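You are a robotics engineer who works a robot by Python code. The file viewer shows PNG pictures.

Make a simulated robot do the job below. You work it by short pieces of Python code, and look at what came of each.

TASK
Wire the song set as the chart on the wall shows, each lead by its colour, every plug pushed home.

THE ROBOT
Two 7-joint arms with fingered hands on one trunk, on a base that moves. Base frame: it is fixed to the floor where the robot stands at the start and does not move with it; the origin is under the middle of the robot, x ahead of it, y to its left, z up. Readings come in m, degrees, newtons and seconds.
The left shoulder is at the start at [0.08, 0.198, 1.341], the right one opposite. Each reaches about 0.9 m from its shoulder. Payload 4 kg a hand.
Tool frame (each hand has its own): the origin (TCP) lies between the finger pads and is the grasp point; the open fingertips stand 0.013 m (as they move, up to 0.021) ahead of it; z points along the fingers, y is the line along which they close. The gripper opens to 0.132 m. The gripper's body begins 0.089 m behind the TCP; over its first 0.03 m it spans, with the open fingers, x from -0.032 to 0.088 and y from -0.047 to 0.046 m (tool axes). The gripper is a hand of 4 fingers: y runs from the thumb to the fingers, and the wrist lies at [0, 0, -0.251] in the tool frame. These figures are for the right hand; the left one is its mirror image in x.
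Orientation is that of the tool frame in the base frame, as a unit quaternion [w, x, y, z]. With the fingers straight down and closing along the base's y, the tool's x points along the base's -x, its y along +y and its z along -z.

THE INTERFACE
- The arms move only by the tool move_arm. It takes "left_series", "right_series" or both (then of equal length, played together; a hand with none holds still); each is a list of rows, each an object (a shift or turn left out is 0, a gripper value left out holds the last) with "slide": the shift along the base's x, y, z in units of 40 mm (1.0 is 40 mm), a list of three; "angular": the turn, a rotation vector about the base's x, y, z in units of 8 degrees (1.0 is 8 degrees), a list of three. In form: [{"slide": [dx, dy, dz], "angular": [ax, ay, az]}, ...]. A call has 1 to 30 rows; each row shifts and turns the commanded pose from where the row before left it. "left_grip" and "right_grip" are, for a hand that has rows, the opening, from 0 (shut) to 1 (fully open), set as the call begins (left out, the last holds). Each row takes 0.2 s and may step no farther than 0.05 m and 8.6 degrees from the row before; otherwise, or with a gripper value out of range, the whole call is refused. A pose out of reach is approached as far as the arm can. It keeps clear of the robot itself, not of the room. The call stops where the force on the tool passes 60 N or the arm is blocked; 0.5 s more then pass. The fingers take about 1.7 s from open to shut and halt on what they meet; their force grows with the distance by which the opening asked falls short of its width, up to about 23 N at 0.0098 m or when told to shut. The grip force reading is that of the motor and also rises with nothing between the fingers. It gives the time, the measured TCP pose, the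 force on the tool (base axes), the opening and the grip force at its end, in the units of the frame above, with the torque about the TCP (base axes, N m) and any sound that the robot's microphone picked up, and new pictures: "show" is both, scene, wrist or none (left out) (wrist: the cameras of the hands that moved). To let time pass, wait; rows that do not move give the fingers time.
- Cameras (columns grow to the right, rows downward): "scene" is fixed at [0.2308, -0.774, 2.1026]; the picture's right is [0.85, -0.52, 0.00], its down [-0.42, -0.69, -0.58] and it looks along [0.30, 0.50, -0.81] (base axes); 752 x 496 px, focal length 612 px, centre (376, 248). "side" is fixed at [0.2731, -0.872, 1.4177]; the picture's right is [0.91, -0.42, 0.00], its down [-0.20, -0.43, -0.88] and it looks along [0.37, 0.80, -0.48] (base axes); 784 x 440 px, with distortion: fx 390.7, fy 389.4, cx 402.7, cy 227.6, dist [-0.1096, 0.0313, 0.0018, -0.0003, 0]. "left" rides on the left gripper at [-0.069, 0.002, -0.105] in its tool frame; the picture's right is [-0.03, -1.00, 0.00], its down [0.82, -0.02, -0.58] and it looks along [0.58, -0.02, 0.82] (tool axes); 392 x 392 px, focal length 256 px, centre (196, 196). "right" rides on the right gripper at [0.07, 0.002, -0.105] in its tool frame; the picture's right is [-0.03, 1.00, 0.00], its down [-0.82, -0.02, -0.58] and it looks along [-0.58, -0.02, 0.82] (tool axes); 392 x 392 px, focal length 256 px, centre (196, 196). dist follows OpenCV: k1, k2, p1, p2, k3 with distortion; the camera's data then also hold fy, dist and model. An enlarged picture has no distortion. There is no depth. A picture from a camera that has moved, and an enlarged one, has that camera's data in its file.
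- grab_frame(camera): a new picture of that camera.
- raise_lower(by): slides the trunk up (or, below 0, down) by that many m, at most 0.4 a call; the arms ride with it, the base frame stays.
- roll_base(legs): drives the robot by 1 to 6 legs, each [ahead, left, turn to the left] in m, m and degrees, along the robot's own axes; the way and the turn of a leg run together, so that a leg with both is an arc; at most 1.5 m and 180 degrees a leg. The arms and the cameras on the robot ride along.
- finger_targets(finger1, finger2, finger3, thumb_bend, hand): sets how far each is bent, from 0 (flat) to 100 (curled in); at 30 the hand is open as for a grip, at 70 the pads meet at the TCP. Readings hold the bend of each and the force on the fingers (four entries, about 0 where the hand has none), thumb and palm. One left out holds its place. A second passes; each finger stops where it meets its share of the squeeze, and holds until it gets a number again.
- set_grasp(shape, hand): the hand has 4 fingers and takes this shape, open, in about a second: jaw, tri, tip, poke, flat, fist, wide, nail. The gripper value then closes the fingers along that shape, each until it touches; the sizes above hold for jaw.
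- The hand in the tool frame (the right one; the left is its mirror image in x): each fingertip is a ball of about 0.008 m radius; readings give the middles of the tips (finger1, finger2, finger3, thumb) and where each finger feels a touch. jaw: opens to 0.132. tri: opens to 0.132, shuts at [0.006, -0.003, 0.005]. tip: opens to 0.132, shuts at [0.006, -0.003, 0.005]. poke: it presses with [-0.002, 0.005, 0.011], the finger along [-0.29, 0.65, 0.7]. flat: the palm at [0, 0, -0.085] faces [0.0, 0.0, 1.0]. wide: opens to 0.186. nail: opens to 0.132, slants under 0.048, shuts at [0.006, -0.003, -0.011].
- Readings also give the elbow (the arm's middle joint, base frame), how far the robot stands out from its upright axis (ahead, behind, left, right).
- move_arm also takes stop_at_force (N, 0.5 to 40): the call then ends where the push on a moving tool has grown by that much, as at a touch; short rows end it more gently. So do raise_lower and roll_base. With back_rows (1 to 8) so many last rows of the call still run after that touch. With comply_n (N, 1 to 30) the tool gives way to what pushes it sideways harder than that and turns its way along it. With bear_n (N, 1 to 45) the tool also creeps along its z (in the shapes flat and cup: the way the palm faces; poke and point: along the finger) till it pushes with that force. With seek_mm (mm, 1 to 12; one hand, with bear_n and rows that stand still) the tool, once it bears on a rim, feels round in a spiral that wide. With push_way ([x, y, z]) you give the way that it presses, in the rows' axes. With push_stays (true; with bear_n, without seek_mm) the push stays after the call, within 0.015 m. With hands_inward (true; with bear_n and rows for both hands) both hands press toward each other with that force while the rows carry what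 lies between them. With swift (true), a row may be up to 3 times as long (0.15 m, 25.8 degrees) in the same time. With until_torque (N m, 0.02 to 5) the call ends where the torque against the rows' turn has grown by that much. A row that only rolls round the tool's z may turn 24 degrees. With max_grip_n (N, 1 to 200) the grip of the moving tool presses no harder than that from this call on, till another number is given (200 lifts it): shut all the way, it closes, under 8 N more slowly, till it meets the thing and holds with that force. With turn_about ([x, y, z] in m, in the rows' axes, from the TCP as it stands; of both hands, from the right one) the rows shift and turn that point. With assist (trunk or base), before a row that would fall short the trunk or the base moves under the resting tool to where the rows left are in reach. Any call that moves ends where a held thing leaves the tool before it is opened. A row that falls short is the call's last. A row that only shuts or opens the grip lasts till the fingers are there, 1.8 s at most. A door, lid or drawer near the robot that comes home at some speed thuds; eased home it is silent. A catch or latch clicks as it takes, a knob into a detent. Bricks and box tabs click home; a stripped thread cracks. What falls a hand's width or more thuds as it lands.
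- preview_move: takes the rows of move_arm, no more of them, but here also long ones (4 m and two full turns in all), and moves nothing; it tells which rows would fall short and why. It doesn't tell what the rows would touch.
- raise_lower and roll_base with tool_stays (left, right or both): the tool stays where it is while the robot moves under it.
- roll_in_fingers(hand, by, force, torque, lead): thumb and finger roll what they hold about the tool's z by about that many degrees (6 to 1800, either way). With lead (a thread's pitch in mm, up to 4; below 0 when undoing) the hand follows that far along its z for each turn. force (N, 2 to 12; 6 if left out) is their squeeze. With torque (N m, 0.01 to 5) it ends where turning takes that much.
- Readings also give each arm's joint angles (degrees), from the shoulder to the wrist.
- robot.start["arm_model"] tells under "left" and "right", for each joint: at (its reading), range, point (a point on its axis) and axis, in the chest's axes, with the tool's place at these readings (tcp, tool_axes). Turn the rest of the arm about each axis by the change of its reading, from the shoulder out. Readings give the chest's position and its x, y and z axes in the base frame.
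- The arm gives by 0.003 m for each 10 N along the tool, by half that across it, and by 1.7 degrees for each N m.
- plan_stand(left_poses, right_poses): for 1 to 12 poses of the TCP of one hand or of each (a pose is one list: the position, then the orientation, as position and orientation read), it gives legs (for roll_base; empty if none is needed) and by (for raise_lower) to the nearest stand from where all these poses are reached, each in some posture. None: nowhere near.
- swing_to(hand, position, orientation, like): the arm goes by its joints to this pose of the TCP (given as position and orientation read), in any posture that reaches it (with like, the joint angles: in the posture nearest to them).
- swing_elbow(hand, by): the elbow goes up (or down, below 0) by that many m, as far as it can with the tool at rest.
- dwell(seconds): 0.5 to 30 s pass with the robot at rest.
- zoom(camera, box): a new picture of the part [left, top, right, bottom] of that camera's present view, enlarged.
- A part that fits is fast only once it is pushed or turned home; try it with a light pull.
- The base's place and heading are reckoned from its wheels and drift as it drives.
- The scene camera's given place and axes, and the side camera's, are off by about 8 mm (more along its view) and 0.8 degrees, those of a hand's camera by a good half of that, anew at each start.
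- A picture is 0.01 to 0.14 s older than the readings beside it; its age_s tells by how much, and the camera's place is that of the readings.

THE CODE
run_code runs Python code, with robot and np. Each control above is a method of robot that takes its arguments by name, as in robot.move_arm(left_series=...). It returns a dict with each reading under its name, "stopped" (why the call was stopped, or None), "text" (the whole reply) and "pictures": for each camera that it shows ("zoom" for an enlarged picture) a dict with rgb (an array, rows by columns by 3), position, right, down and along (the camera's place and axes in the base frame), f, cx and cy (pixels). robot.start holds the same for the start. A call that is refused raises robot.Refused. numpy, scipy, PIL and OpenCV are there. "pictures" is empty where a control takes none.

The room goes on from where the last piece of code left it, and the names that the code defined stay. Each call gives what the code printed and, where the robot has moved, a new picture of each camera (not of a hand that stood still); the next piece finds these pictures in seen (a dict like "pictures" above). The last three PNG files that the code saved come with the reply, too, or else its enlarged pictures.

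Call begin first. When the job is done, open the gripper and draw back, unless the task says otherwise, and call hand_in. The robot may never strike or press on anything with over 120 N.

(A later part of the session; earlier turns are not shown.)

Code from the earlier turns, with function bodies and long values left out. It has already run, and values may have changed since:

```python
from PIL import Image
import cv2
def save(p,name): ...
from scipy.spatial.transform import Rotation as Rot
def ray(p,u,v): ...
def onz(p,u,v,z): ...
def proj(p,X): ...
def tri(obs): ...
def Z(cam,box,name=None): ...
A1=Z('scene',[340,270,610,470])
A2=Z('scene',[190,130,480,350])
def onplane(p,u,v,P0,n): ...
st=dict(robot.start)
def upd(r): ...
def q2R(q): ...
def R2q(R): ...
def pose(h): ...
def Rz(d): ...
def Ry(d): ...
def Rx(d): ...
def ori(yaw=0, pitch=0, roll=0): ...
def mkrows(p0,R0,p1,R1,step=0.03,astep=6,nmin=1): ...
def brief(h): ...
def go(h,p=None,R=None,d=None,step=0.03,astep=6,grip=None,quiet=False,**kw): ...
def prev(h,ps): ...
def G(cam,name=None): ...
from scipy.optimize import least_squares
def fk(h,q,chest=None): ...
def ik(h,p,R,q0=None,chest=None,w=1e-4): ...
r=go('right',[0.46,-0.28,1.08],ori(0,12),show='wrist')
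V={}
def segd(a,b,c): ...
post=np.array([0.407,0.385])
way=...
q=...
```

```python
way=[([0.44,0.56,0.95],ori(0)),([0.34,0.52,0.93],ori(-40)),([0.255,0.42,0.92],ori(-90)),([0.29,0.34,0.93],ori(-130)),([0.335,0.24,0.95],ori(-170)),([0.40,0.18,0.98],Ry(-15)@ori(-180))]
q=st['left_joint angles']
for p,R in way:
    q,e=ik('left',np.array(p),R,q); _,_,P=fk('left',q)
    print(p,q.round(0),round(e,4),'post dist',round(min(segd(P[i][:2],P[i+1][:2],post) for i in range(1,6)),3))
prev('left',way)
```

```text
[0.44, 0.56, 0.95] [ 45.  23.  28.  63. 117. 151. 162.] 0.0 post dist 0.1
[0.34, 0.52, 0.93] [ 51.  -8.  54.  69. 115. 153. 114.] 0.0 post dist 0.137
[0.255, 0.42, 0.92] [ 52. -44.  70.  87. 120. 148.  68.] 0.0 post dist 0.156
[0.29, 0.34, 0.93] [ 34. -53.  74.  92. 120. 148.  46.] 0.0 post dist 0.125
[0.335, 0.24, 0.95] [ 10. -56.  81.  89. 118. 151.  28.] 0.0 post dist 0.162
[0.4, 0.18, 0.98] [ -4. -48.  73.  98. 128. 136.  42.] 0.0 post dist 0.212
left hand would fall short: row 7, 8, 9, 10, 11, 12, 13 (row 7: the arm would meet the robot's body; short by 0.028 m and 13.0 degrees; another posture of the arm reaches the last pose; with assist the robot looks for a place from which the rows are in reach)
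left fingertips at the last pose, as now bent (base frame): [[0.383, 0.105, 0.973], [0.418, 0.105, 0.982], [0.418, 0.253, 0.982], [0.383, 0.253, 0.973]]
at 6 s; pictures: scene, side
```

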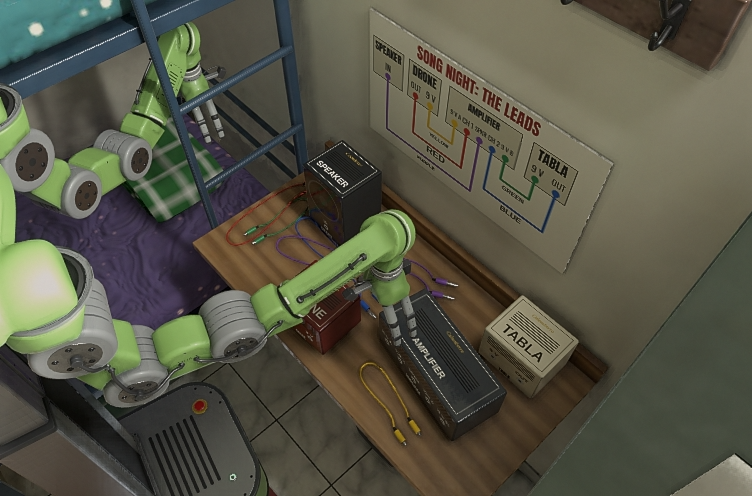

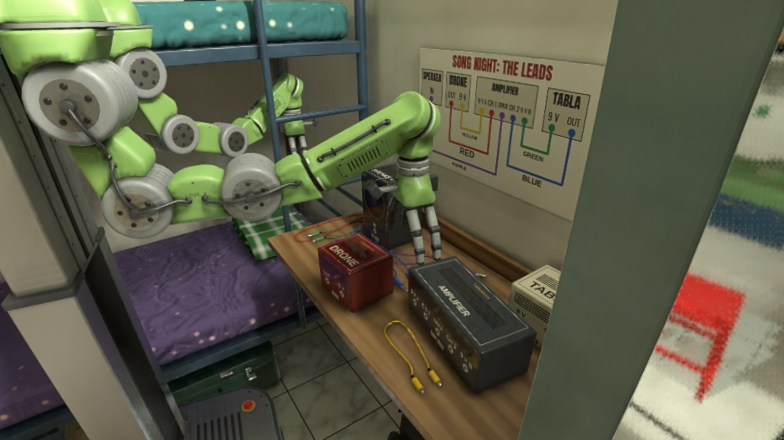

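```python
way=[([0.44,0.56,0.95],ori(0)),([0.34,0.52,0.93],ori(-40)),([0.25,0.42,0.92],ori(-60)),([0.28,0.33,0.93],ori(-70)),([0.33,0.22,0.95],ori(-80)),([0.42,0.17,0.98],Ry(-15)@ori(-90))]
prev('left',way)
prev('left',way+[([0.42,0.17,0.98],Ry(-15)@ori(-180))])
```

```text
left hand would fall short: row 6, 7, 8, 9, 10 (row 6: the arm would meet the robot's body; short by 0.084 m and 9.0 degrees; another posture of the arm reaches the last pose; with assist the robot looks for a place from which the rows are in reach)
left fingertips at the last pose, as now bent (base frame): [[0.492, 0.15, 0.997], [0.492, 0.186, 0.997], [0.349, 0.186, 0.958], [0.349, 0.15, 0.958]]
left hand would fall short: row 6, 7, 8, 9, 10, 11, 12, 13, 14, 15 (row 6: the arm would meet the robot's body; short by 0.084 m and 9.0 degrees; another posture of the arm reaches the last pose; with assist the robot looks for a place from which the rows are in reach)
left fingertips at the last pose, as now bent (base frame): [[0.403, 0.094, 0.973], [0.438, 0.094, 0.982], [0.438, 0.242, 0.982], [0.403, 0.242, 0.973]]
at 6 s; pictures: scene, side
```

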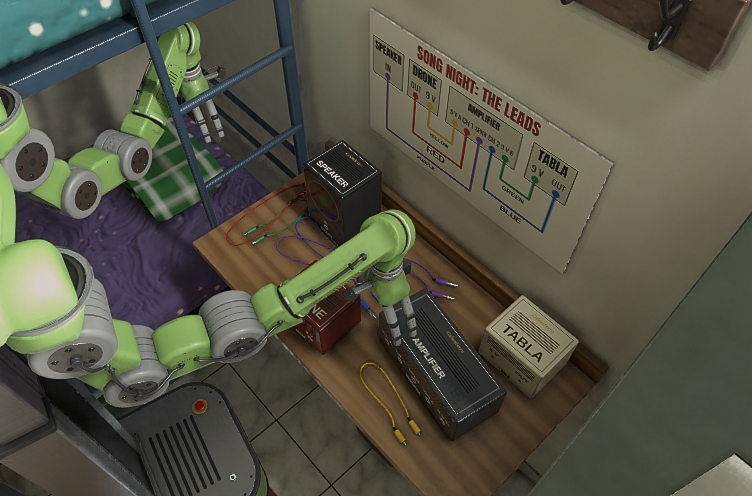

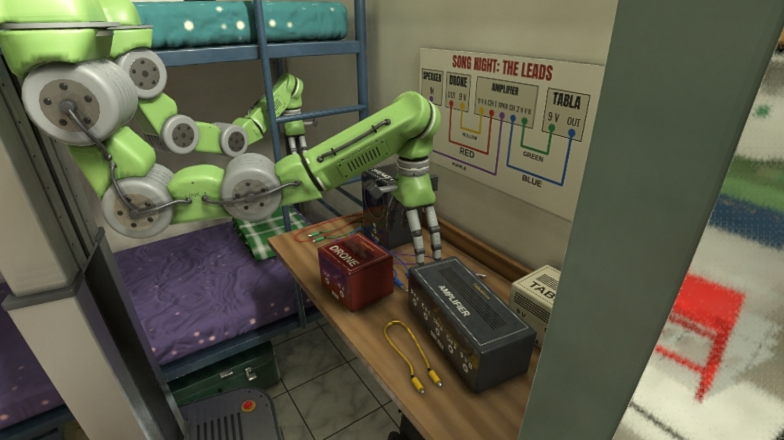

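```python
way=[([0.44,0.56,0.95],ori(0)),([0.34,0.52,0.93],ori(-40)),([0.26,0.46,0.91],ori(-80))]
rr=prev('left',way)
if 'every row' in rr['text']:
    for p,R in way:
        r=go('left',p,R,step=0.015,astep=4,stop_at_force=10)
        if r['stopped']: break
print(st['left_joint angles'],st['left_elbow'])
```

```text
every row is in reach
left fingertips at the last pose, as now bent (base frame): [[0.335, 0.454, 0.907], [0.329, 0.489, 0.907], [0.183, 0.463, 0.907], [0.189, 0.428, 0.907]]
left t=10.1 p=[0.4377 0.5596 0.9533] z=[-0.002 -0.002 -1.   ] x=[-1.     0.     0.002] F=[-0.7, 0.2, -0.5] w=0.1321 g=0.2 stop=None err 4.0 mm 0.2 deg
left t=14.9 p=[0.3409 0.5184 0.9284] z=[ 0.006 -0.002 -1.   ] x=[-0.765  0.645 -0.006] F=[1.0, 0.8, -0.5] w=0.1321 g=0.0 stop=None err 2.4 mm 0.4 deg
left t=20.1 p=[0.2599 0.4592 0.9105] z=[-0.     0.006 -1.   ] x=[-0.176  0.984  0.006] F=[0.3, 0.5, -0.2] w=0.1321 g=0.0 stop=None err 0.9 mm 0.4 deg
[55.7, -32.8, 61.2, 83.9, 120.8, 146.5, 75.3] [0.0904, 0.2125, 1.0799]
at 20 s; pictures: scene, left, side
```

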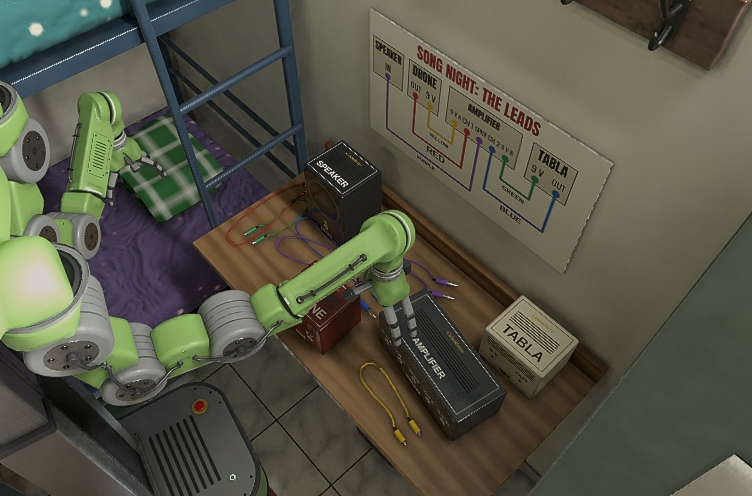

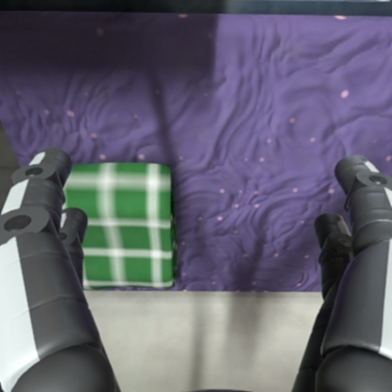

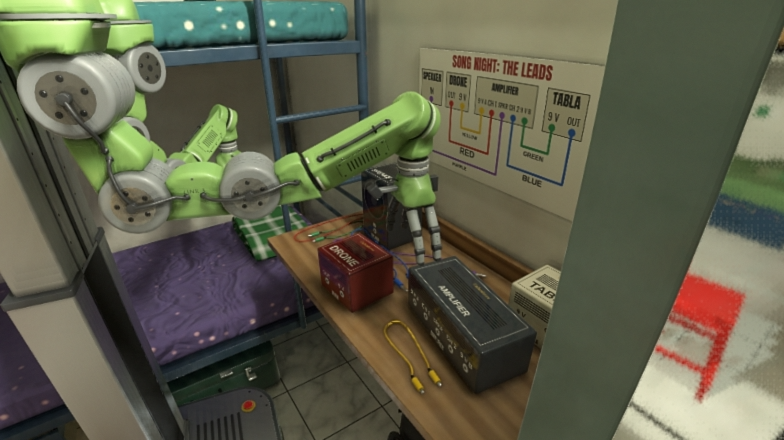

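```python
r=go('left',grip=0.15,d=[0,0,0.001])
r=upd(robot.dwell(seconds=1.5))
r=upd(robot.roll_base(legs=[[0,-0.18,0]]))
print(r['stopped'],st['robot x, y, heading'],st['left_position'],st['right_position'],st['chest position'])
way=[([0.33,0.19,0.93],ori(-110)),([0.39,0.08,0.97],Ry(-8)@ori(-150)),([0.42,0.07,1.0],Ry(-15)@ori(-180))]
prev('left',way)
```

```text
left t=20.7 p=[0.2599 0.461  0.9118] z=[-0.     0.006 -1.   ] x=[-0.176  0.984  0.006] F=[1.3, 0.0, -0.2] w=0.1146 g=0.1 stop=None err 1.8 mm 0.0 deg
None [-0.0002, -0.1764, -0.0] [0.2609, 0.2861, 0.9105] [0.5782, -0.429, 1.0201] [0.0014, -0.1724, 1.3524]
every row is in reach
left fingertips at the last pose, as now bent (base frame): [[0.405, 0.048, 0.992], [0.439, 0.048, 1.001], [0.439, 0.084, 1.001], [0.405, 0.084, 0.992]]
at 24 s; pictures: scene, right, left, side
```

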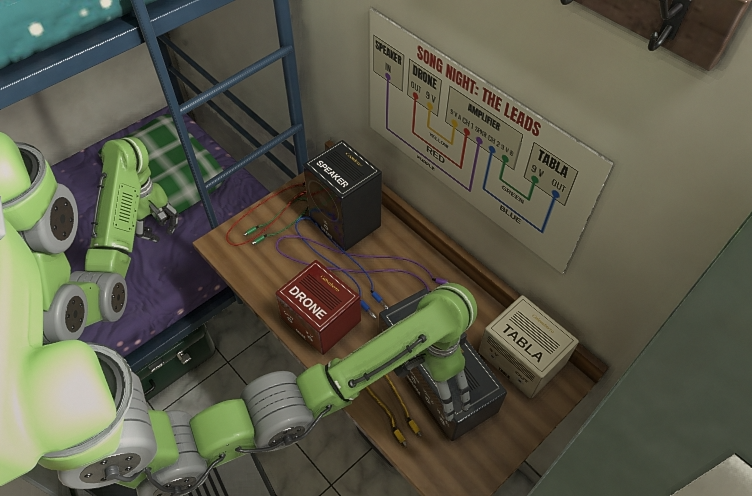

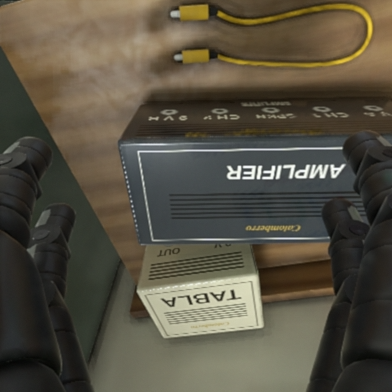

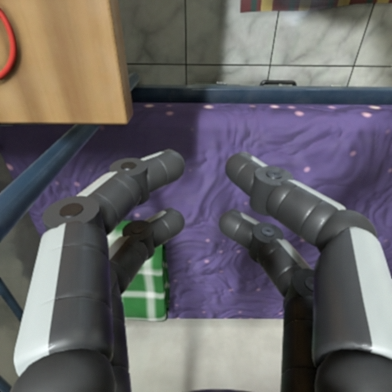

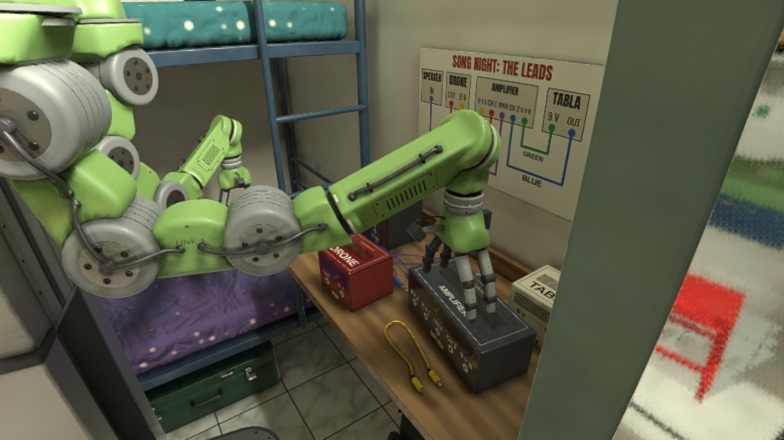

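```python
V['d']=G('right')
for p,R in way:
    r=go('left',p,R,grip=1.0)
    if r['stopped']: break
print(st['left_joint angles'])
def oriL(yaw=0,pitch=0,roll=0): return ori(yaw,pitch,roll)@Rz(180)
def O(h,*a,**k): return ori(*a,**k) if h=='right' else oriL(*a,**k)
print(oriL(0,15)-Ry(-15)@ori(-180))
rr=prev('left',[([0.50,0.2,1.02],oriL(10,5))])
go('left',[0.50,0.2,1.02],oriL(10,5)); V['l1']=G('left')
```

```text
left t=25.5 p=[0.3325 0.1855 0.932 ] z=[ 0.002  0.001 -1.   ] x=[0.344 0.939 0.002] F=[0.1, 0.8, -1.1] w=0.1284 g=0.0 stop=None err 5.5 mm 0.2 deg
left t=28.0 p=[0.3866 0.0806 0.9702] z=[ 0.139 -0.002 -0.99 ] x=[0.855 0.505 0.119] F=[0.5, 0.6, -0.5] w=0.1297 g=0.1 stop=None err 3.5 mm 0.3 deg
left t=29.5 p=[0.4207 0.0694 1.0004] z=[ 0.258  0.002 -0.966] x=[ 0.966 -0.     0.258] F=[-0.4, 0.0, 0.8] w=0.1297 g=0.1 stop=None err 1.0 mm 0.1 deg
[10.7, -39.9, 72.2, 94.3, 124.3, 145.8, 22.3]
[[0. 0. 0.]
 [0. 0. 0.]
 [0. 0. 0.]]
every row is in reach
left fingertips at the last pose, as now bent (base frame): [[0.496, 0.124, 1.012], [0.532, 0.13, 1.016], [0.506, 0.276, 1.016], [0.471, 0.27, 1.012]]
left t=31.3 p=[0.5    0.2009 1.0198] z=[ 0.085  0.013 -0.996] x=[0.982 0.169 0.086] F=[0.1, -0.1, -0.6] w=0.1297 g=0.1 stop=None err 0.9 mm 0.3 deg
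at 31 s; pictures: scene, right, left, side
```

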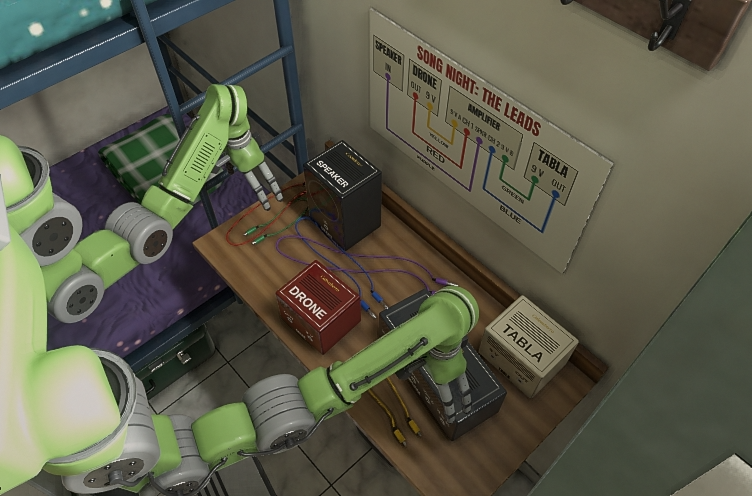

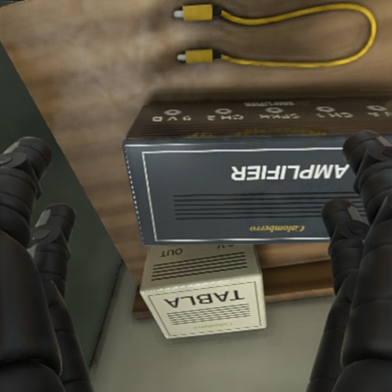

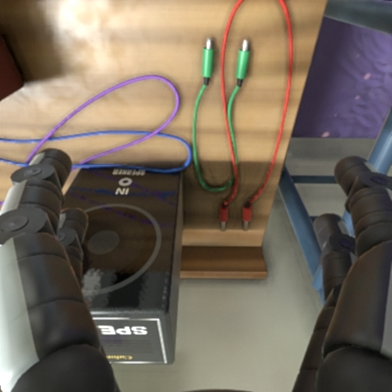

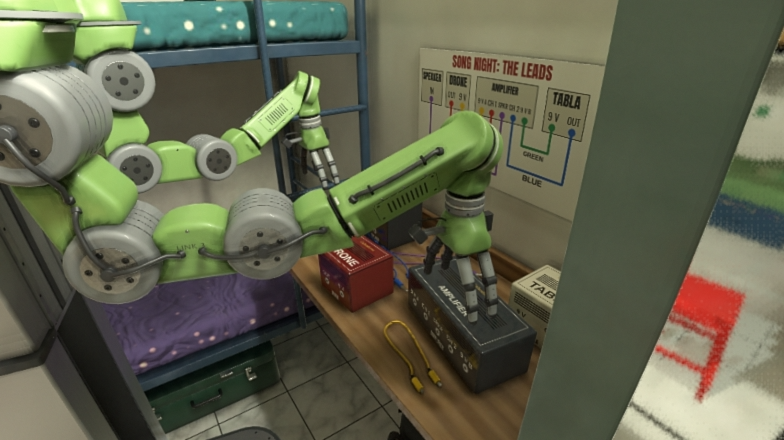

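```python
L1=Z('left',[150,20,300,170],'a.png'); L2=Z('left',[170,140,290,260],'b.png'); R1=Z('right',[150,0,260,110],'c.png')
print(L1['rgb'].shape)
```

```text
(392, 392, 3)
at 31 s; pictures: a.png, b.png, c.png
```

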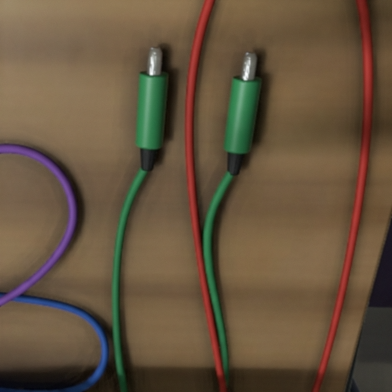

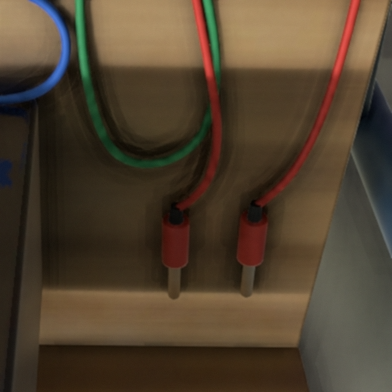

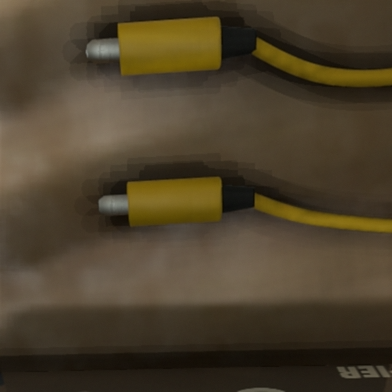

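```python
zp=0.797
def seg(p,uv,z=zp):
    X=[onz(p,u,v,z) for u,v in uv]; print([x.round(4) for x in X],[round(float(np.linalg.norm(X[i+1]-X[i])),4) for i in range(len(X)-1)])
print('yellow'); seg(R1,[(87,51),(120,48),(220,43),(256,41)]); seg(R1,[(170,20),(170,72)]); seg(R1,[(105,40),(105,61)])
print('green'); seg(L1,[(156,47),(154,74),(150,148),(147,170)]); seg(L1,[(250,52),(247,78),(238,153),(233,174)])
print('red'); seg(L2,[(174,299),(175,264),(175,217),(175,205)]); seg(L2,[(246,297),(250,263),(255,215),(257,203)])
print('blue'); seg(A2,[(468,423),(455,409),(437,387),(435,376)]); seg(A2,[(494,401),(478,385),(463,366),(459,358)])
print('purple'); seg(A2,[(654,351),(627,345),(602,340),(593,334)]); seg(A2,[(645,380),(619,374),(594,368),(585,362)])
def plen(p,uv,z=0.792):
    X=np.array([onz(p,u,v,z) for u,v in uv]); return np.linalg.norm(np.diff(X,axis=0),axis=1).sum().round(3)
print('yellow len',plen(A1,[(176,390),(165,355),(135,320),(100,282),(91,255),(100,238),(120,231),(140,242),(175,285),(200,330),(211,365)]))
print('green len',plen(V['l1'],[(206,85),(197,105),(194,135),(197,170),(205,187),(218,190),(232,182),(234,150),(229,115),(239,86)]))
print('purple len',plen(A2,[(593,334),(575,305),(540,289),(490,286),(420,280),(370,265),(300,240),(260,243),(245,263),(265,287),(320,305),(400,316),(500,315),(550,322),(575,340),(585,362)]))
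print('blue len',plen(A2,[(459,358),(455,335),(430,300),(390,268),(345,228),(315,198),(295,200),(289,220),(305,255),(345,290),(400,322),(428,350),(435,376)]))
print('red len',plen(V['l1'],[(226,203),(236,185),(232,150),(225,100),(222,60),(228,25),(240,2),(262,-12),(283,2),(291,40),(289,90),(280,135),(266,180),(249,203)]))
```

```text
yellow
[array([ 0.5096, -0.4533,  0.797 ]), array([ 0.5092, -0.4436,  0.797 ]), array([ 0.5088, -0.4143,  0.797 ]), array([ 0.5087, -0.4038,  0.797 ])] [0.0097, 0.0293, 0.0105]
[array([ 0.503 , -0.4287,  0.797 ]), array([ 0.5154, -0.4291,  0.797 ])] [0.0124]
[array([ 0.5072, -0.4478,  0.797 ]), array([ 0.5122, -0.4482,  0.797 ])] [0.005]
green
[array([0.4672, 0.209 , 0.797 ]), array([0.4769, 0.2104, 0.797 ]), array([0.5059, 0.2153, 0.797 ]), array([0.5155, 0.2161, 0.797 ])] [0.0099, 0.0294, 0.0096]
[array([0.4613, 0.2477, 0.797 ]), array([0.4707, 0.2495, 0.797 ]), array([0.5002, 0.2549, 0.797 ]), array([0.5095, 0.2555, 0.797 ])] [0.0095, 0.0301, 0.0093]
red
[array([0.7648, 0.3047, 0.797 ]), array([0.7371, 0.2978, 0.797 ]), array([0.7033, 0.2886, 0.797 ]), array([0.6951, 0.2864, 0.797 ])] [0.0285, 0.0351, 0.0084]
[array([0.755 , 0.3443, 0.797 ]), array([0.7282, 0.3378, 0.797 ]), array([0.6936, 0.329 , 0.797 ]), array([0.6854, 0.3273, 0.797 ])] [0.0276, 0.0357, 0.0084]
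blue
[array([ 0.6116, -0.1475,  0.797 ]), array([ 0.6085, -0.1254,  0.797 ]), array([ 0.6059, -0.0914,  0.797 ]), array([ 0.6112, -0.0781,  0.797 ])] [0.0223, 0.0341, 0.0143]
[array([ 0.6499, -0.1389,  0.797 ]), array([ 0.6456, -0.1126,  0.797 ]), array([ 0.6442, -0.0831,  0.797 ]), array([ 0.6458, -0.0719,  0.797 ])] [0.0266, 0.0295, 0.0113]
purple
[array([ 0.8365, -0.1772,  0.797 ]), array([ 0.8153, -0.155 ,  0.797 ]), array([ 0.7952, -0.135 ,  0.797 ]), array([ 0.7911, -0.1231,  0.797 ])] [0.0306, 0.0284, 0.0126]
[array([ 0.8059, -0.2027,  0.797 ]), array([ 0.7859, -0.1815,  0.797 ]), array([ 0.7667, -0.1607,  0.797 ]), array([ 0.7626, -0.1491,  0.797 ])] [0.0292, 0.0283, 0.0123]
yellow len 0.347
green len 0.363
purple len 0.909
blue len 0.639
red len 0.615
at 31 s; pictures: none, as the robot has not moved
```

```python
go('right',[0.47,-0.40,0.98],ori(0,0))
def tile(ims,name,cols=None):
    ims=[np.asarray(i['rgb'] if isinstance(i,dict) else i).astype(np.uint8) for i in ims]
    cols=cols or len(ims); h=max(i.shape[0] for i in ims); w=max(i.shape[1] for i in ims)
    rows=(len(ims)+cols-1)//cols; o=np.zeros((h*rows,w*cols,3),np.uint8)
    for k,i in enumerate(ims): o[(k//cols)*h:(k//cols)*h+i.shape[0],(k%cols)*w:(k%cols)*w+i.shape[1]]=i
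    Image.fromarray(o).save(name)
def grip(h,g,n=1,**kw):
    r=upd(robot.move_arm(**{h+'_series':[{'slide':[0,0,0]}]*n,h+'_grip':float(g)},**kw)); return r
def zat(cam,X,half):
    p=robot.start['pictures'][cam] if cam in('scene','side') else G(cam)
    u,v=proj(p,X); H,W=p['rgb'].shape[:2]; hx=half*W/H
    l=np.clip(u-hx,0,W-2*hx); t=np.clip(v-half,0,H-2*half)
    return Z(cam,[l,t,l+2*hx,t+2*half])
ims=[];ims2=[]
for sh in ['tri','tip','nail']:
    upd(robot.set_grasp(shape=sh,hand='right')); print(sh,'open',st['right_width'],st['right_fingertips'])
    grip('right',0.1); print(sh,0.1,st['right_width'],st['right_fingertips'],st['right_bend'])
    ims.append(G('right')); ims2.append(zat('side',pose('right')[0]+[0,0,0.05],55)['rgb'][:,190:590])
tile(ims,'a.png'); tile(ims2,'b.png')
```

```text
right t=33.5 p=[ 0.4677 -0.3982  0.9805] z=[ 0.002  0.002 -1.   ] x=[-1.     0.004 -0.002] F=[0.5, 0.2, -1.0] w=0.1322 g=0.0 stop=None err 3.0 mm 0.3 deg
tri open 0.1322 [[0.018, 0.0737, 0.0054], [-0.0186, 0.0736, 0.0058], [-0.0177, -0.074, 0.0051], [0.0181, -0.0737, 0.0057]]
tri 0.1 0.0123 [[0.0181, 0.0036, 0.001], [-0.018, 0.0067, 0.0016], [-0.0185, -0.0072, 0.002], [0.0184, -0.0095, 0.0034]] [73.0, 71.0, 71.0, 66.0]
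tip open 0.1223 [[0.0183, 0.0727, 0.0054], [-0.0174, 0.0727, 0.0057], [-0.018, -0.0726, 0.0061], [0.018, -0.0723, 0.006]]
tip 0.1 0.014 [[0.0174, 0.0131, 0.005], [-0.0186, 0.0133, 0.0046], [-0.0179, -0.013, 0.0037], [0.0176, -0.0145, 0.0044]] [67.0, 67.0, 67.0, 65.0]
nail open 0.1246 [[0.0183, 0.0733, 0.006], [-0.0175, 0.072, 0.0063], [-0.0183, -0.0723, 0.0056], [0.0181, -0.0725, 0.0059]]
nail 0.1 0.0131 [[0.0184, 0.0143, -0.0118], [-0.0179, 0.0139, -0.0115], [-0.0173, -0.0139, -0.011], [0.018, -0.0158, -0.0103]] [72.0, 72.0, 72.0, 56.0]
at 44 s; pictures: scene, right, side, a.png, b.png
```

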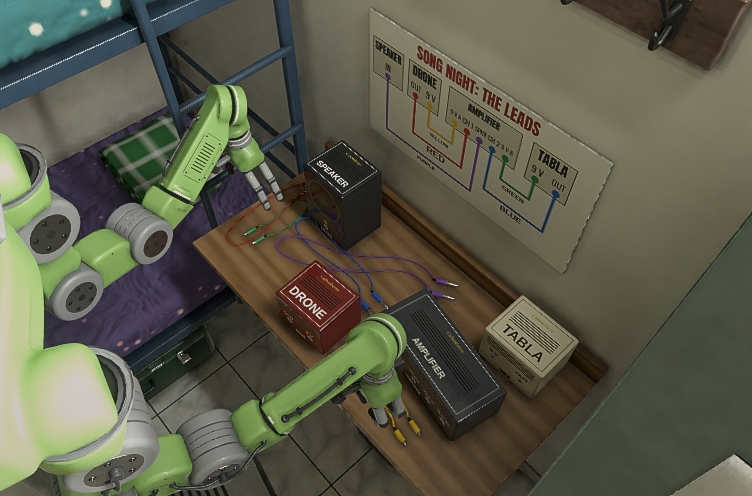

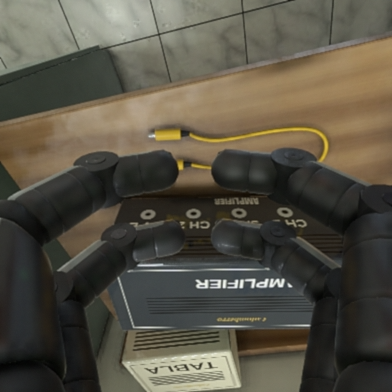

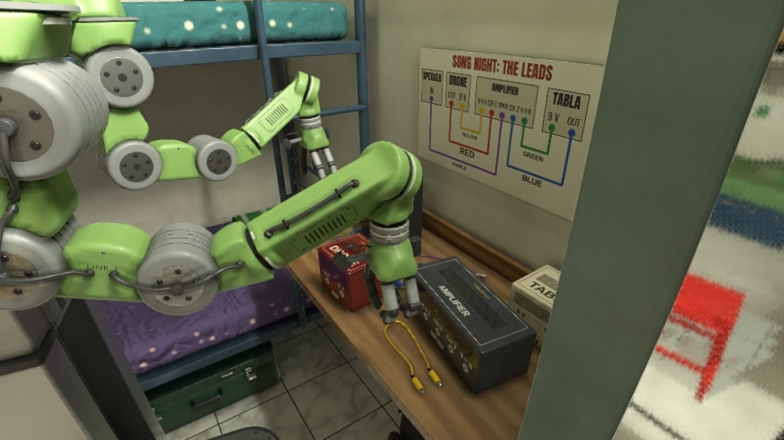

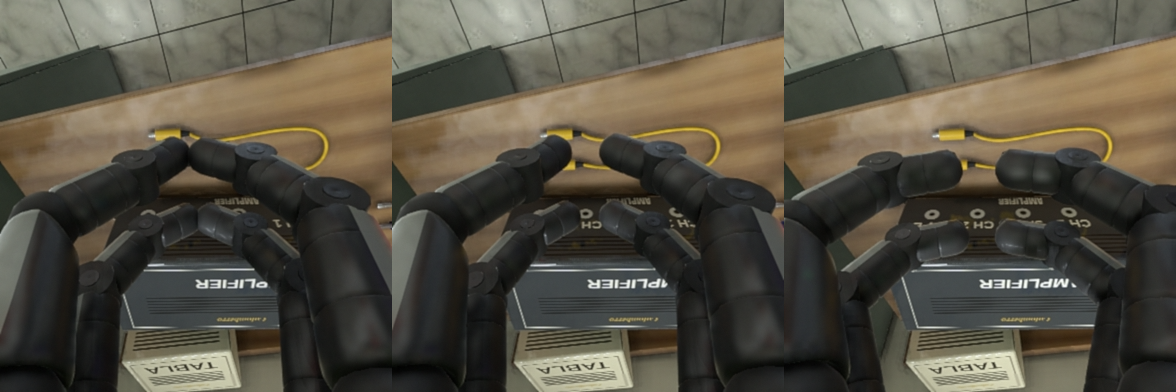

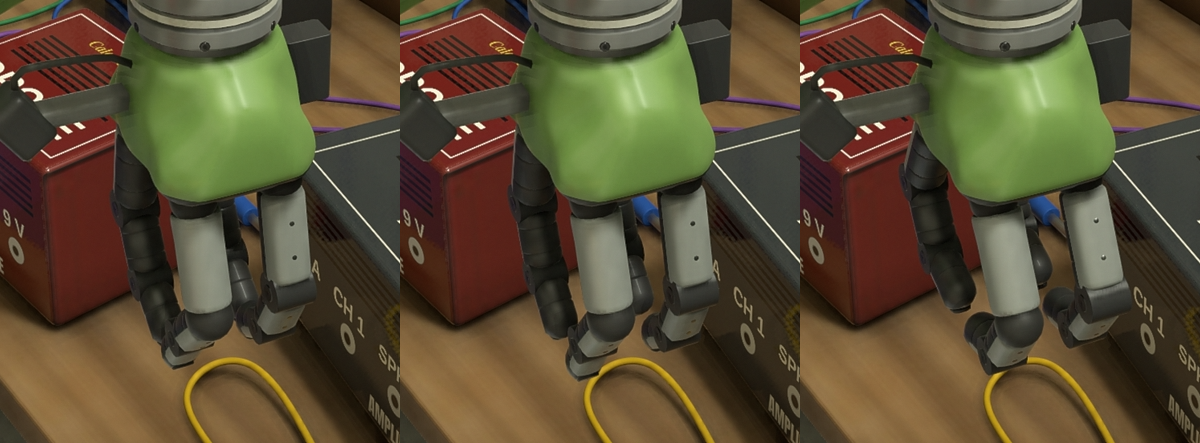

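```python
upd(robot.set_grasp(shape='jaw',hand='right'))
ims=[];ims2=[]
for a,b in [(60,0),(60,85),(60,100)]:
    r=upd(robot.finger_targets(finger1=b,thumb_bend=b,finger2=a,finger3=a,hand='right'))
    r=upd(robot.dwell(seconds=1))
    print(a,b,st['right_width'],st['right_fingertips'],st['right_bend'],st['right_finger forces'])
    ims.append(G('right')); ims2.append(zat('side',pose('right')[0]+[0,0,0.05],55)['rgb'][:,190:590])
tile(ims,'a.png'); tile(ims2,'b.png')
```

```text
60 0 0.1869 [[0.0177, 0.1028, -0.0123], [-0.0177, 0.0253, 0.0063], [-0.018, -0.025, 0.0064], [0.0177, -0.0981, -0.01]] [0.0, 59.0, 59.0, 30.0] [0.0, 0.1, 0.1, 0.0, 0.0, 0.0]
60 85 0.0096 [[0.0177, 0.0191, 0.012], [-0.0176, 0.0244, 0.0053], [-0.0182, -0.0253, 0.0054], [0.0188, 0.0151, -0.0129]] [61.0, 60.0, 60.0, 90.0] [0.0, 0.1, 0.1, 0.0, 0.0, 0.0]
60 100 0.0135 [[0.018, 0.0185, 0.0104], [-0.0176, 0.0244, 0.0053], [-0.0182, -0.0253, 0.0054], [0.0174, 0.0207, -0.018]] [61.0, 60.0, 60.0, 94.0] [0.0, 0.0, 0.0, 0.0, 0.0, 0.0]
at 52 s; pictures: scene, side, a.png, b.png
```

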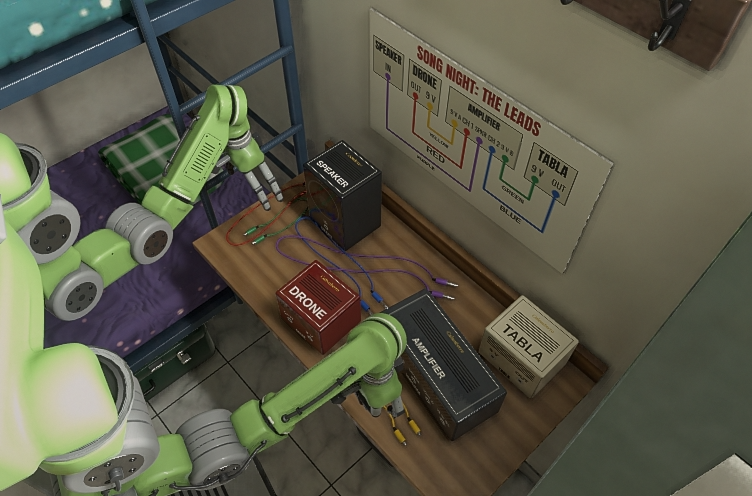

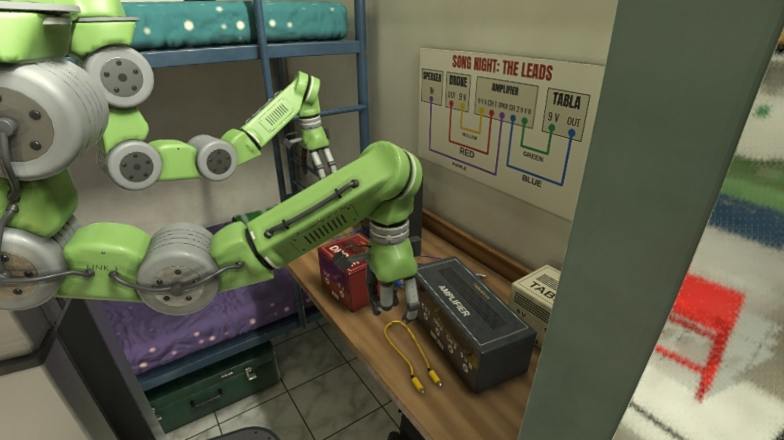

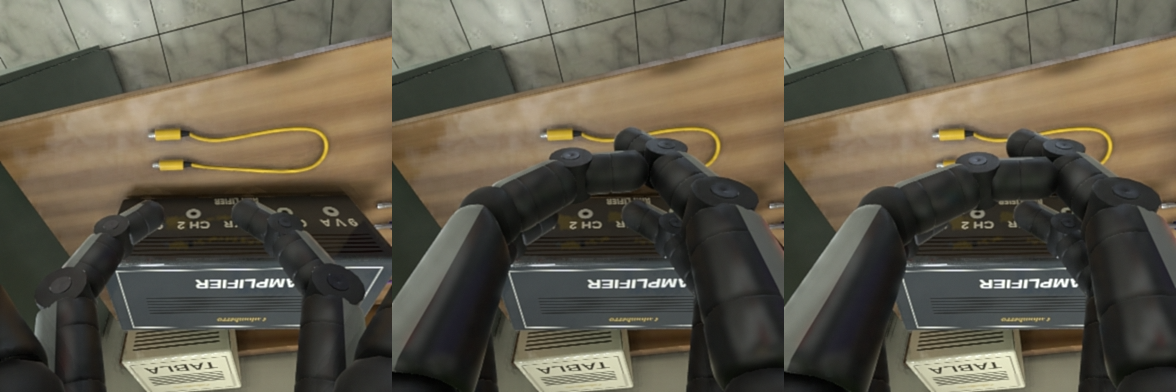

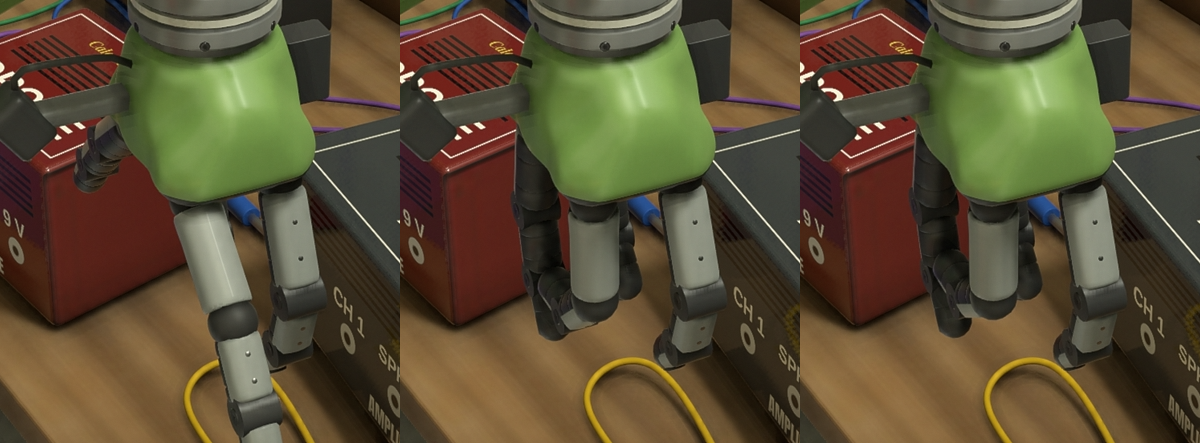

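```python
upd(robot.set_grasp(shape='jaw',hand='right'))
go('right',[0.52,-0.35,0.89],ori(0,5))
def zoomX(cam,X,half,base=None):
    p=base if base is not None else G(cam)
    u,v=proj(p,X); H,W=p['rgb'].shape[:2]; hx=half*W/H
    if not(0<u<W and 0<v<H): return None
    l=np.clip(u-hx,0,W-2*hx); t=np.clip(v-half,0,H-2*half)
    return Z(cam,[l,t,l+2*hx,t+2*half])
AS={'9VA':[0.594,-0.232,0.832],'CH1':[0.594,-0.289,0.832],'SPKR':[0.594,-0.343,0.832],'CH2':[0.594,-0.399,0.832],'9VB':[0.594,-0.454,0.832]}
b=G('right')
zs=[zoomX('right',AS[k],33,b) for k in ['CH1','SPKR','CH2']]
tile(zs,'a.png')
```

```text
right t=54.6 p=[ 0.5189 -0.3482  0.8889] z=[ 0.084  0.    -0.996] x=[-0.996 -0.002 -0.084] F=[-0.6, -0.4, -0.5] w=0.132 g=0.0 stop=None err 2.4 mm 0.2 deg
at 55 s; pictures: scene, right, side, a.png
```

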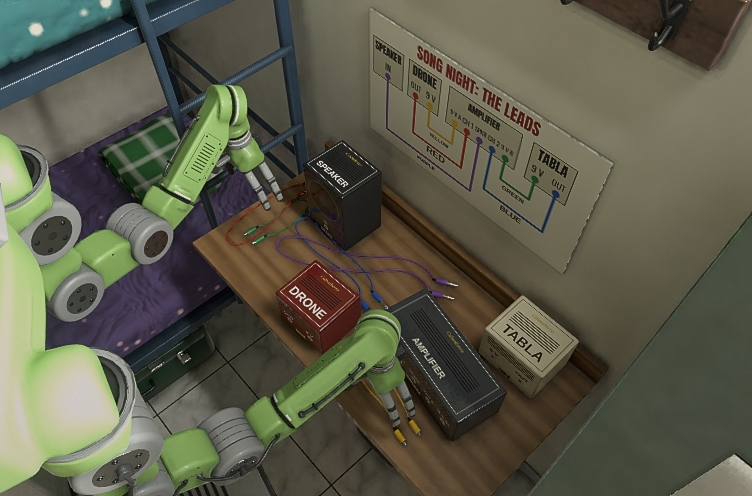

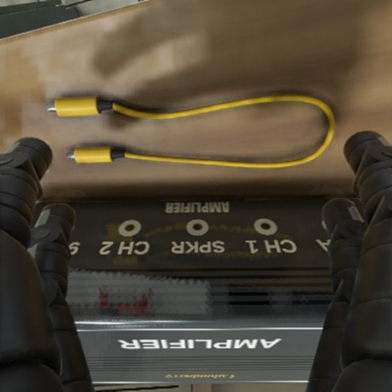

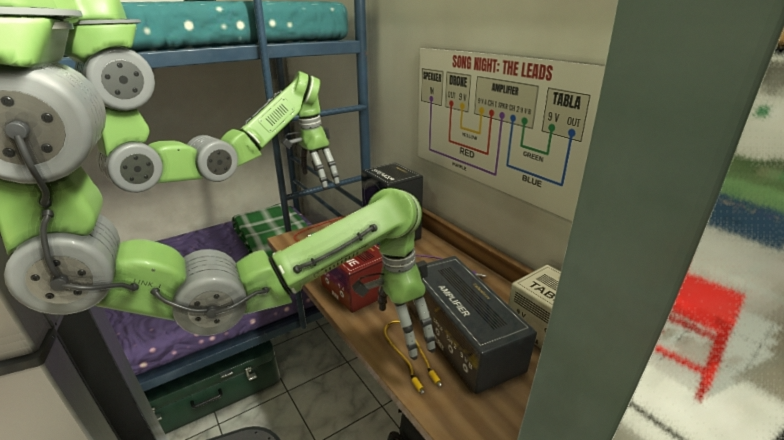

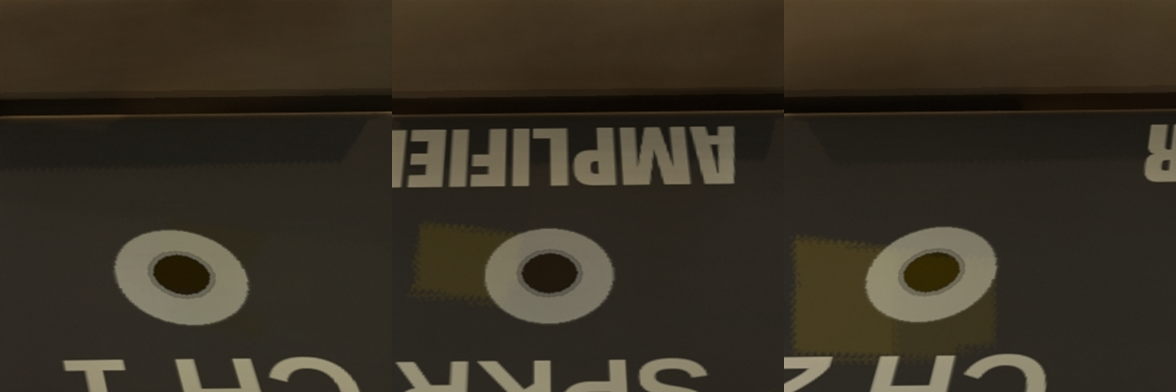

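```python
CAL={'right':np.zeros(6),'left':np.zeros(6)}
def cor(p,c):
    # corrected camera: c = rotvec(3), shift(3) in camera axes
    M=np.array([p['right'],p['down'],p['along']],float).T
    U,_,Vt=np.linalg.svd(M); M=U@Vt
    M2=M@Rot.from_rotvec(c[:3]).as_matrix(); q=dict(p)
    q['position']=np.array(p['position'])+M@c[3:6]; q['right'],q['down'],q['along']=M2.T
    return q
def ring(p,dark=False,near=None):
    g=cv2.GaussianBlur(cv2.cvtColor(np.asarray(p['rgb']).astype(np.uint8),cv2.COLOR_RGB2GRAY),(0,0),1.0)
    H,W=g.shape; c0=np.array([W/2,H/2]) if near is None else np.array(near); best=[]
    for th in np.linspace(np.percentile(g,20),np.percentile(g,99),14)[1:-1]:
        m=(g>th).astype(np.uint8)
        cs,hi=cv2.findContours(m,cv2.RETR_CCOMP,cv2.CHAIN_APPROX_NONE)
        if hi is None: continue
        for i,c in enumerate(cs):
            if hi[0][i][3]>=0 or hi[0][i][2]<0 or len(c)<50: continue
            e=cv2.fitEllipse(c); ar=np.pi*e[1][0]*e[1][1]/4
            k=hi[0][i][2]; kids=[]
            while k>=0: kids.append(cs[k]); k=hi[0][k][0]
            ci=max(kids,key=len)
            if len(ci)<20: continue
            ei=cv2.fitEllipse(ci); ra=ei[1][0]*ei[1][1]/(e[1][0]*e[1][1])
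            if abs(cv2.contourArea(c)/ar-1)<0.015 and 0.1<ra<0.33 and np.hypot(ei[0][0]-e[0][0],ei[0][1]-e[0][1])<0.06*e[1][1] and abs(cv2.contourArea(ci)/(np.pi*ei[1][0]*ei[1][1]/4)-1)<0.04:
                ce=np.array(ei[0])+(np.array(ei[0])-np.array(e[0]))*ra/(1-ra)*0
                best.append((ce[0]+.5,ce[1]+.5,e[1][1]))
    if not best: return None
    best=np.array(best); i=np.argmin(np.linalg.norm(best[:,:2]-c0,axis=1))
    s=best[np.linalg.norm(best[:,:2]-best[i,:2],axis=1)<6]
    return np.median(s,axis=0)
def strip(p): return {k:v for k,v in p.items() if k!='rgb'}
def shoot(h,PTS,obs,half=33,maxoff=0.012):
    b=G(h); n=[]
    for k,X in PTS.items():
        u,v=proj(cor(b,CAL[h]),X)
        if not(15<u<377 and 15<v<377): continue
        l=np.clip(u-half,0,392-2*half); t=np.clip(v-half,0,392-2*half)
        z=Z(h,[l,t,l+2*half,t+2*half]); e=proj(cor(z,CAL[h]),X); c=ring(z,near=e)
        if c is not None and np.hypot(*(c[:2]-e))/z['f']*np.linalg.norm(z['position']-np.array(X))<maxoff:
            obs.append((k,strip(z),c[0],c[1])); n.append(k)
    return n
OBS=[]
print(shoot('right',AS,OBS))
for p,a in [([0.53,-0.30,0.86],(0,0,0)),([0.53,-0.32,0.88],(25,20,0)),([0.52,-0.36,0.87],(-30,20,0)),([0.53,-0.38,0.86],(0,40,0)),([0.48,-0.36,0.88],(0,35,20)),([0.48,-0.34,0.92],(0,20,-20)),([0.54,-0.40,0.95],(20,0,0))]:
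    r=go('right',p,ori(*a)); upd(robot.dwell(seconds=0.5))
    print(shoot('right',AS,OBS))
def bundle(obs,P0,c0,fixcal=False):
    ks=sorted({o[0] for o in obs})
    def f(x):
        c=c0 if fixcal else x[:6]; res=[]
        for k,p,u,v in obs:
            X=x[6+3*ks.index(k):9+3*ks.index(k)]; q=cor(p,c)
            res+=list((proj(q,X)-[u,v])/p['f']*np.linalg.norm(X-q['position'])*1000)
        return np.r_[res,(x[:3]-c0[:3])/0.01*0.2,(x[3:6]-c0[3:])/0.005*0.2]
    s=least_squares(f,np.r_[c0,np.concatenate([P0[k] for k in ks])],loss='soft_l1',f_scale=0.5,x_scale=0.01)
    return s.x[:6],{k:s.x[6+3*i:9+3*i] for i,k in enumerate(ks)},s.fun[:-6].reshape(-1,2)
c,PP,res=bundle(OBS,AS,np.zeros(6)); print(np.degrees(c[:3]),c[3:],PP,res.std(0),np.abs(res).max())
save(G('right'),'a.png')
```

```text
['CH1']
right t=55.5 p=[ 0.5325 -0.2998  0.8597] z=[ 0.002 -0.006 -1.   ] x=[-1.    -0.    -0.002] F=[-0.1, 0.2, -0.4] w=0.132 g=0.0 stop=None err 2.5 mm 0.4 deg
[]
right t=57.5 p=[ 0.5291 -0.3201  0.8827] z=[ 0.311  0.146 -0.939] x=[-0.851 -0.399 -0.343] F=[-0.4, -0.3, 0.0] w=0.132 g=0.0 stop=None err 2.8 mm 0.1 deg
['CH1']
right t=60.6 p=[ 0.5217 -0.3615  0.8693] z=[ 0.292 -0.166 -0.942] x=[-0.816  0.469 -0.336] F=[0.5, -0.5, 0.1] w=0.132 g=0.1 stop=None err 2.4 mm 0.4 deg
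[]
right t=62.8 p=[ 0.5303 -0.3795  0.8604] z=[ 0.643 -0.003 -0.766] x=[-0.766  0.003 -0.643] F=[-0.8, 0.0, -0.2] w=0.132 g=0.0 stop=None err 0.7 mm 0.3 deg
['CH1', 'SPKR', 'CH2']
right t=64.2 p=[ 0.5154 -0.3733  0.8656] z=[ 0.625  0.074 -0.777] x=[-0.78   0.056 -0.623] F=[-0.4, 0.2, 0.0] w=0.132 g=0.1 stop=None err 40.5 mm 15.2 deg
[]
right t=66.3 p=[ 0.4788 -0.3398  0.9203] z=[ 0.342 -0.318 -0.884] x=[-0.94  -0.114 -0.322] F=[0.3, 0.6, -0.1] w=0.132 g=0.2 stop=None err 1.3 mm 0.3 deg
['CH1', 'SPKR', 'CH2']
right t=68.4 p=[ 0.5421 -0.4007  0.9503] z=[-0.005  0.007 -1.   ] x=[-0.94  -0.341  0.003] F=[-0.9, -0.1, -0.2] w=0.132 g=0.1 stop=None err 2.2 mm 0.5 deg
['CH1', 'SPKR', 'CH2', '9VB']
[ 0.5491 -0.5695  0.1087] [0.0027 0.0019 0.0074] {'9VB': array([ 0.6722, -0.4811,  0.7023]), 'CH1': array([ 0.5963, -0.2948,  0.8426]), 'CH2': array([ 0.5952, -0.4024,  0.842 ]), 'SPKR': array([ 0.5955, -0.3485,  0.8424])} [0.3472 0.3237] 0.6585300277496781
at 69 s; pictures: scene, right, side, a.png
```

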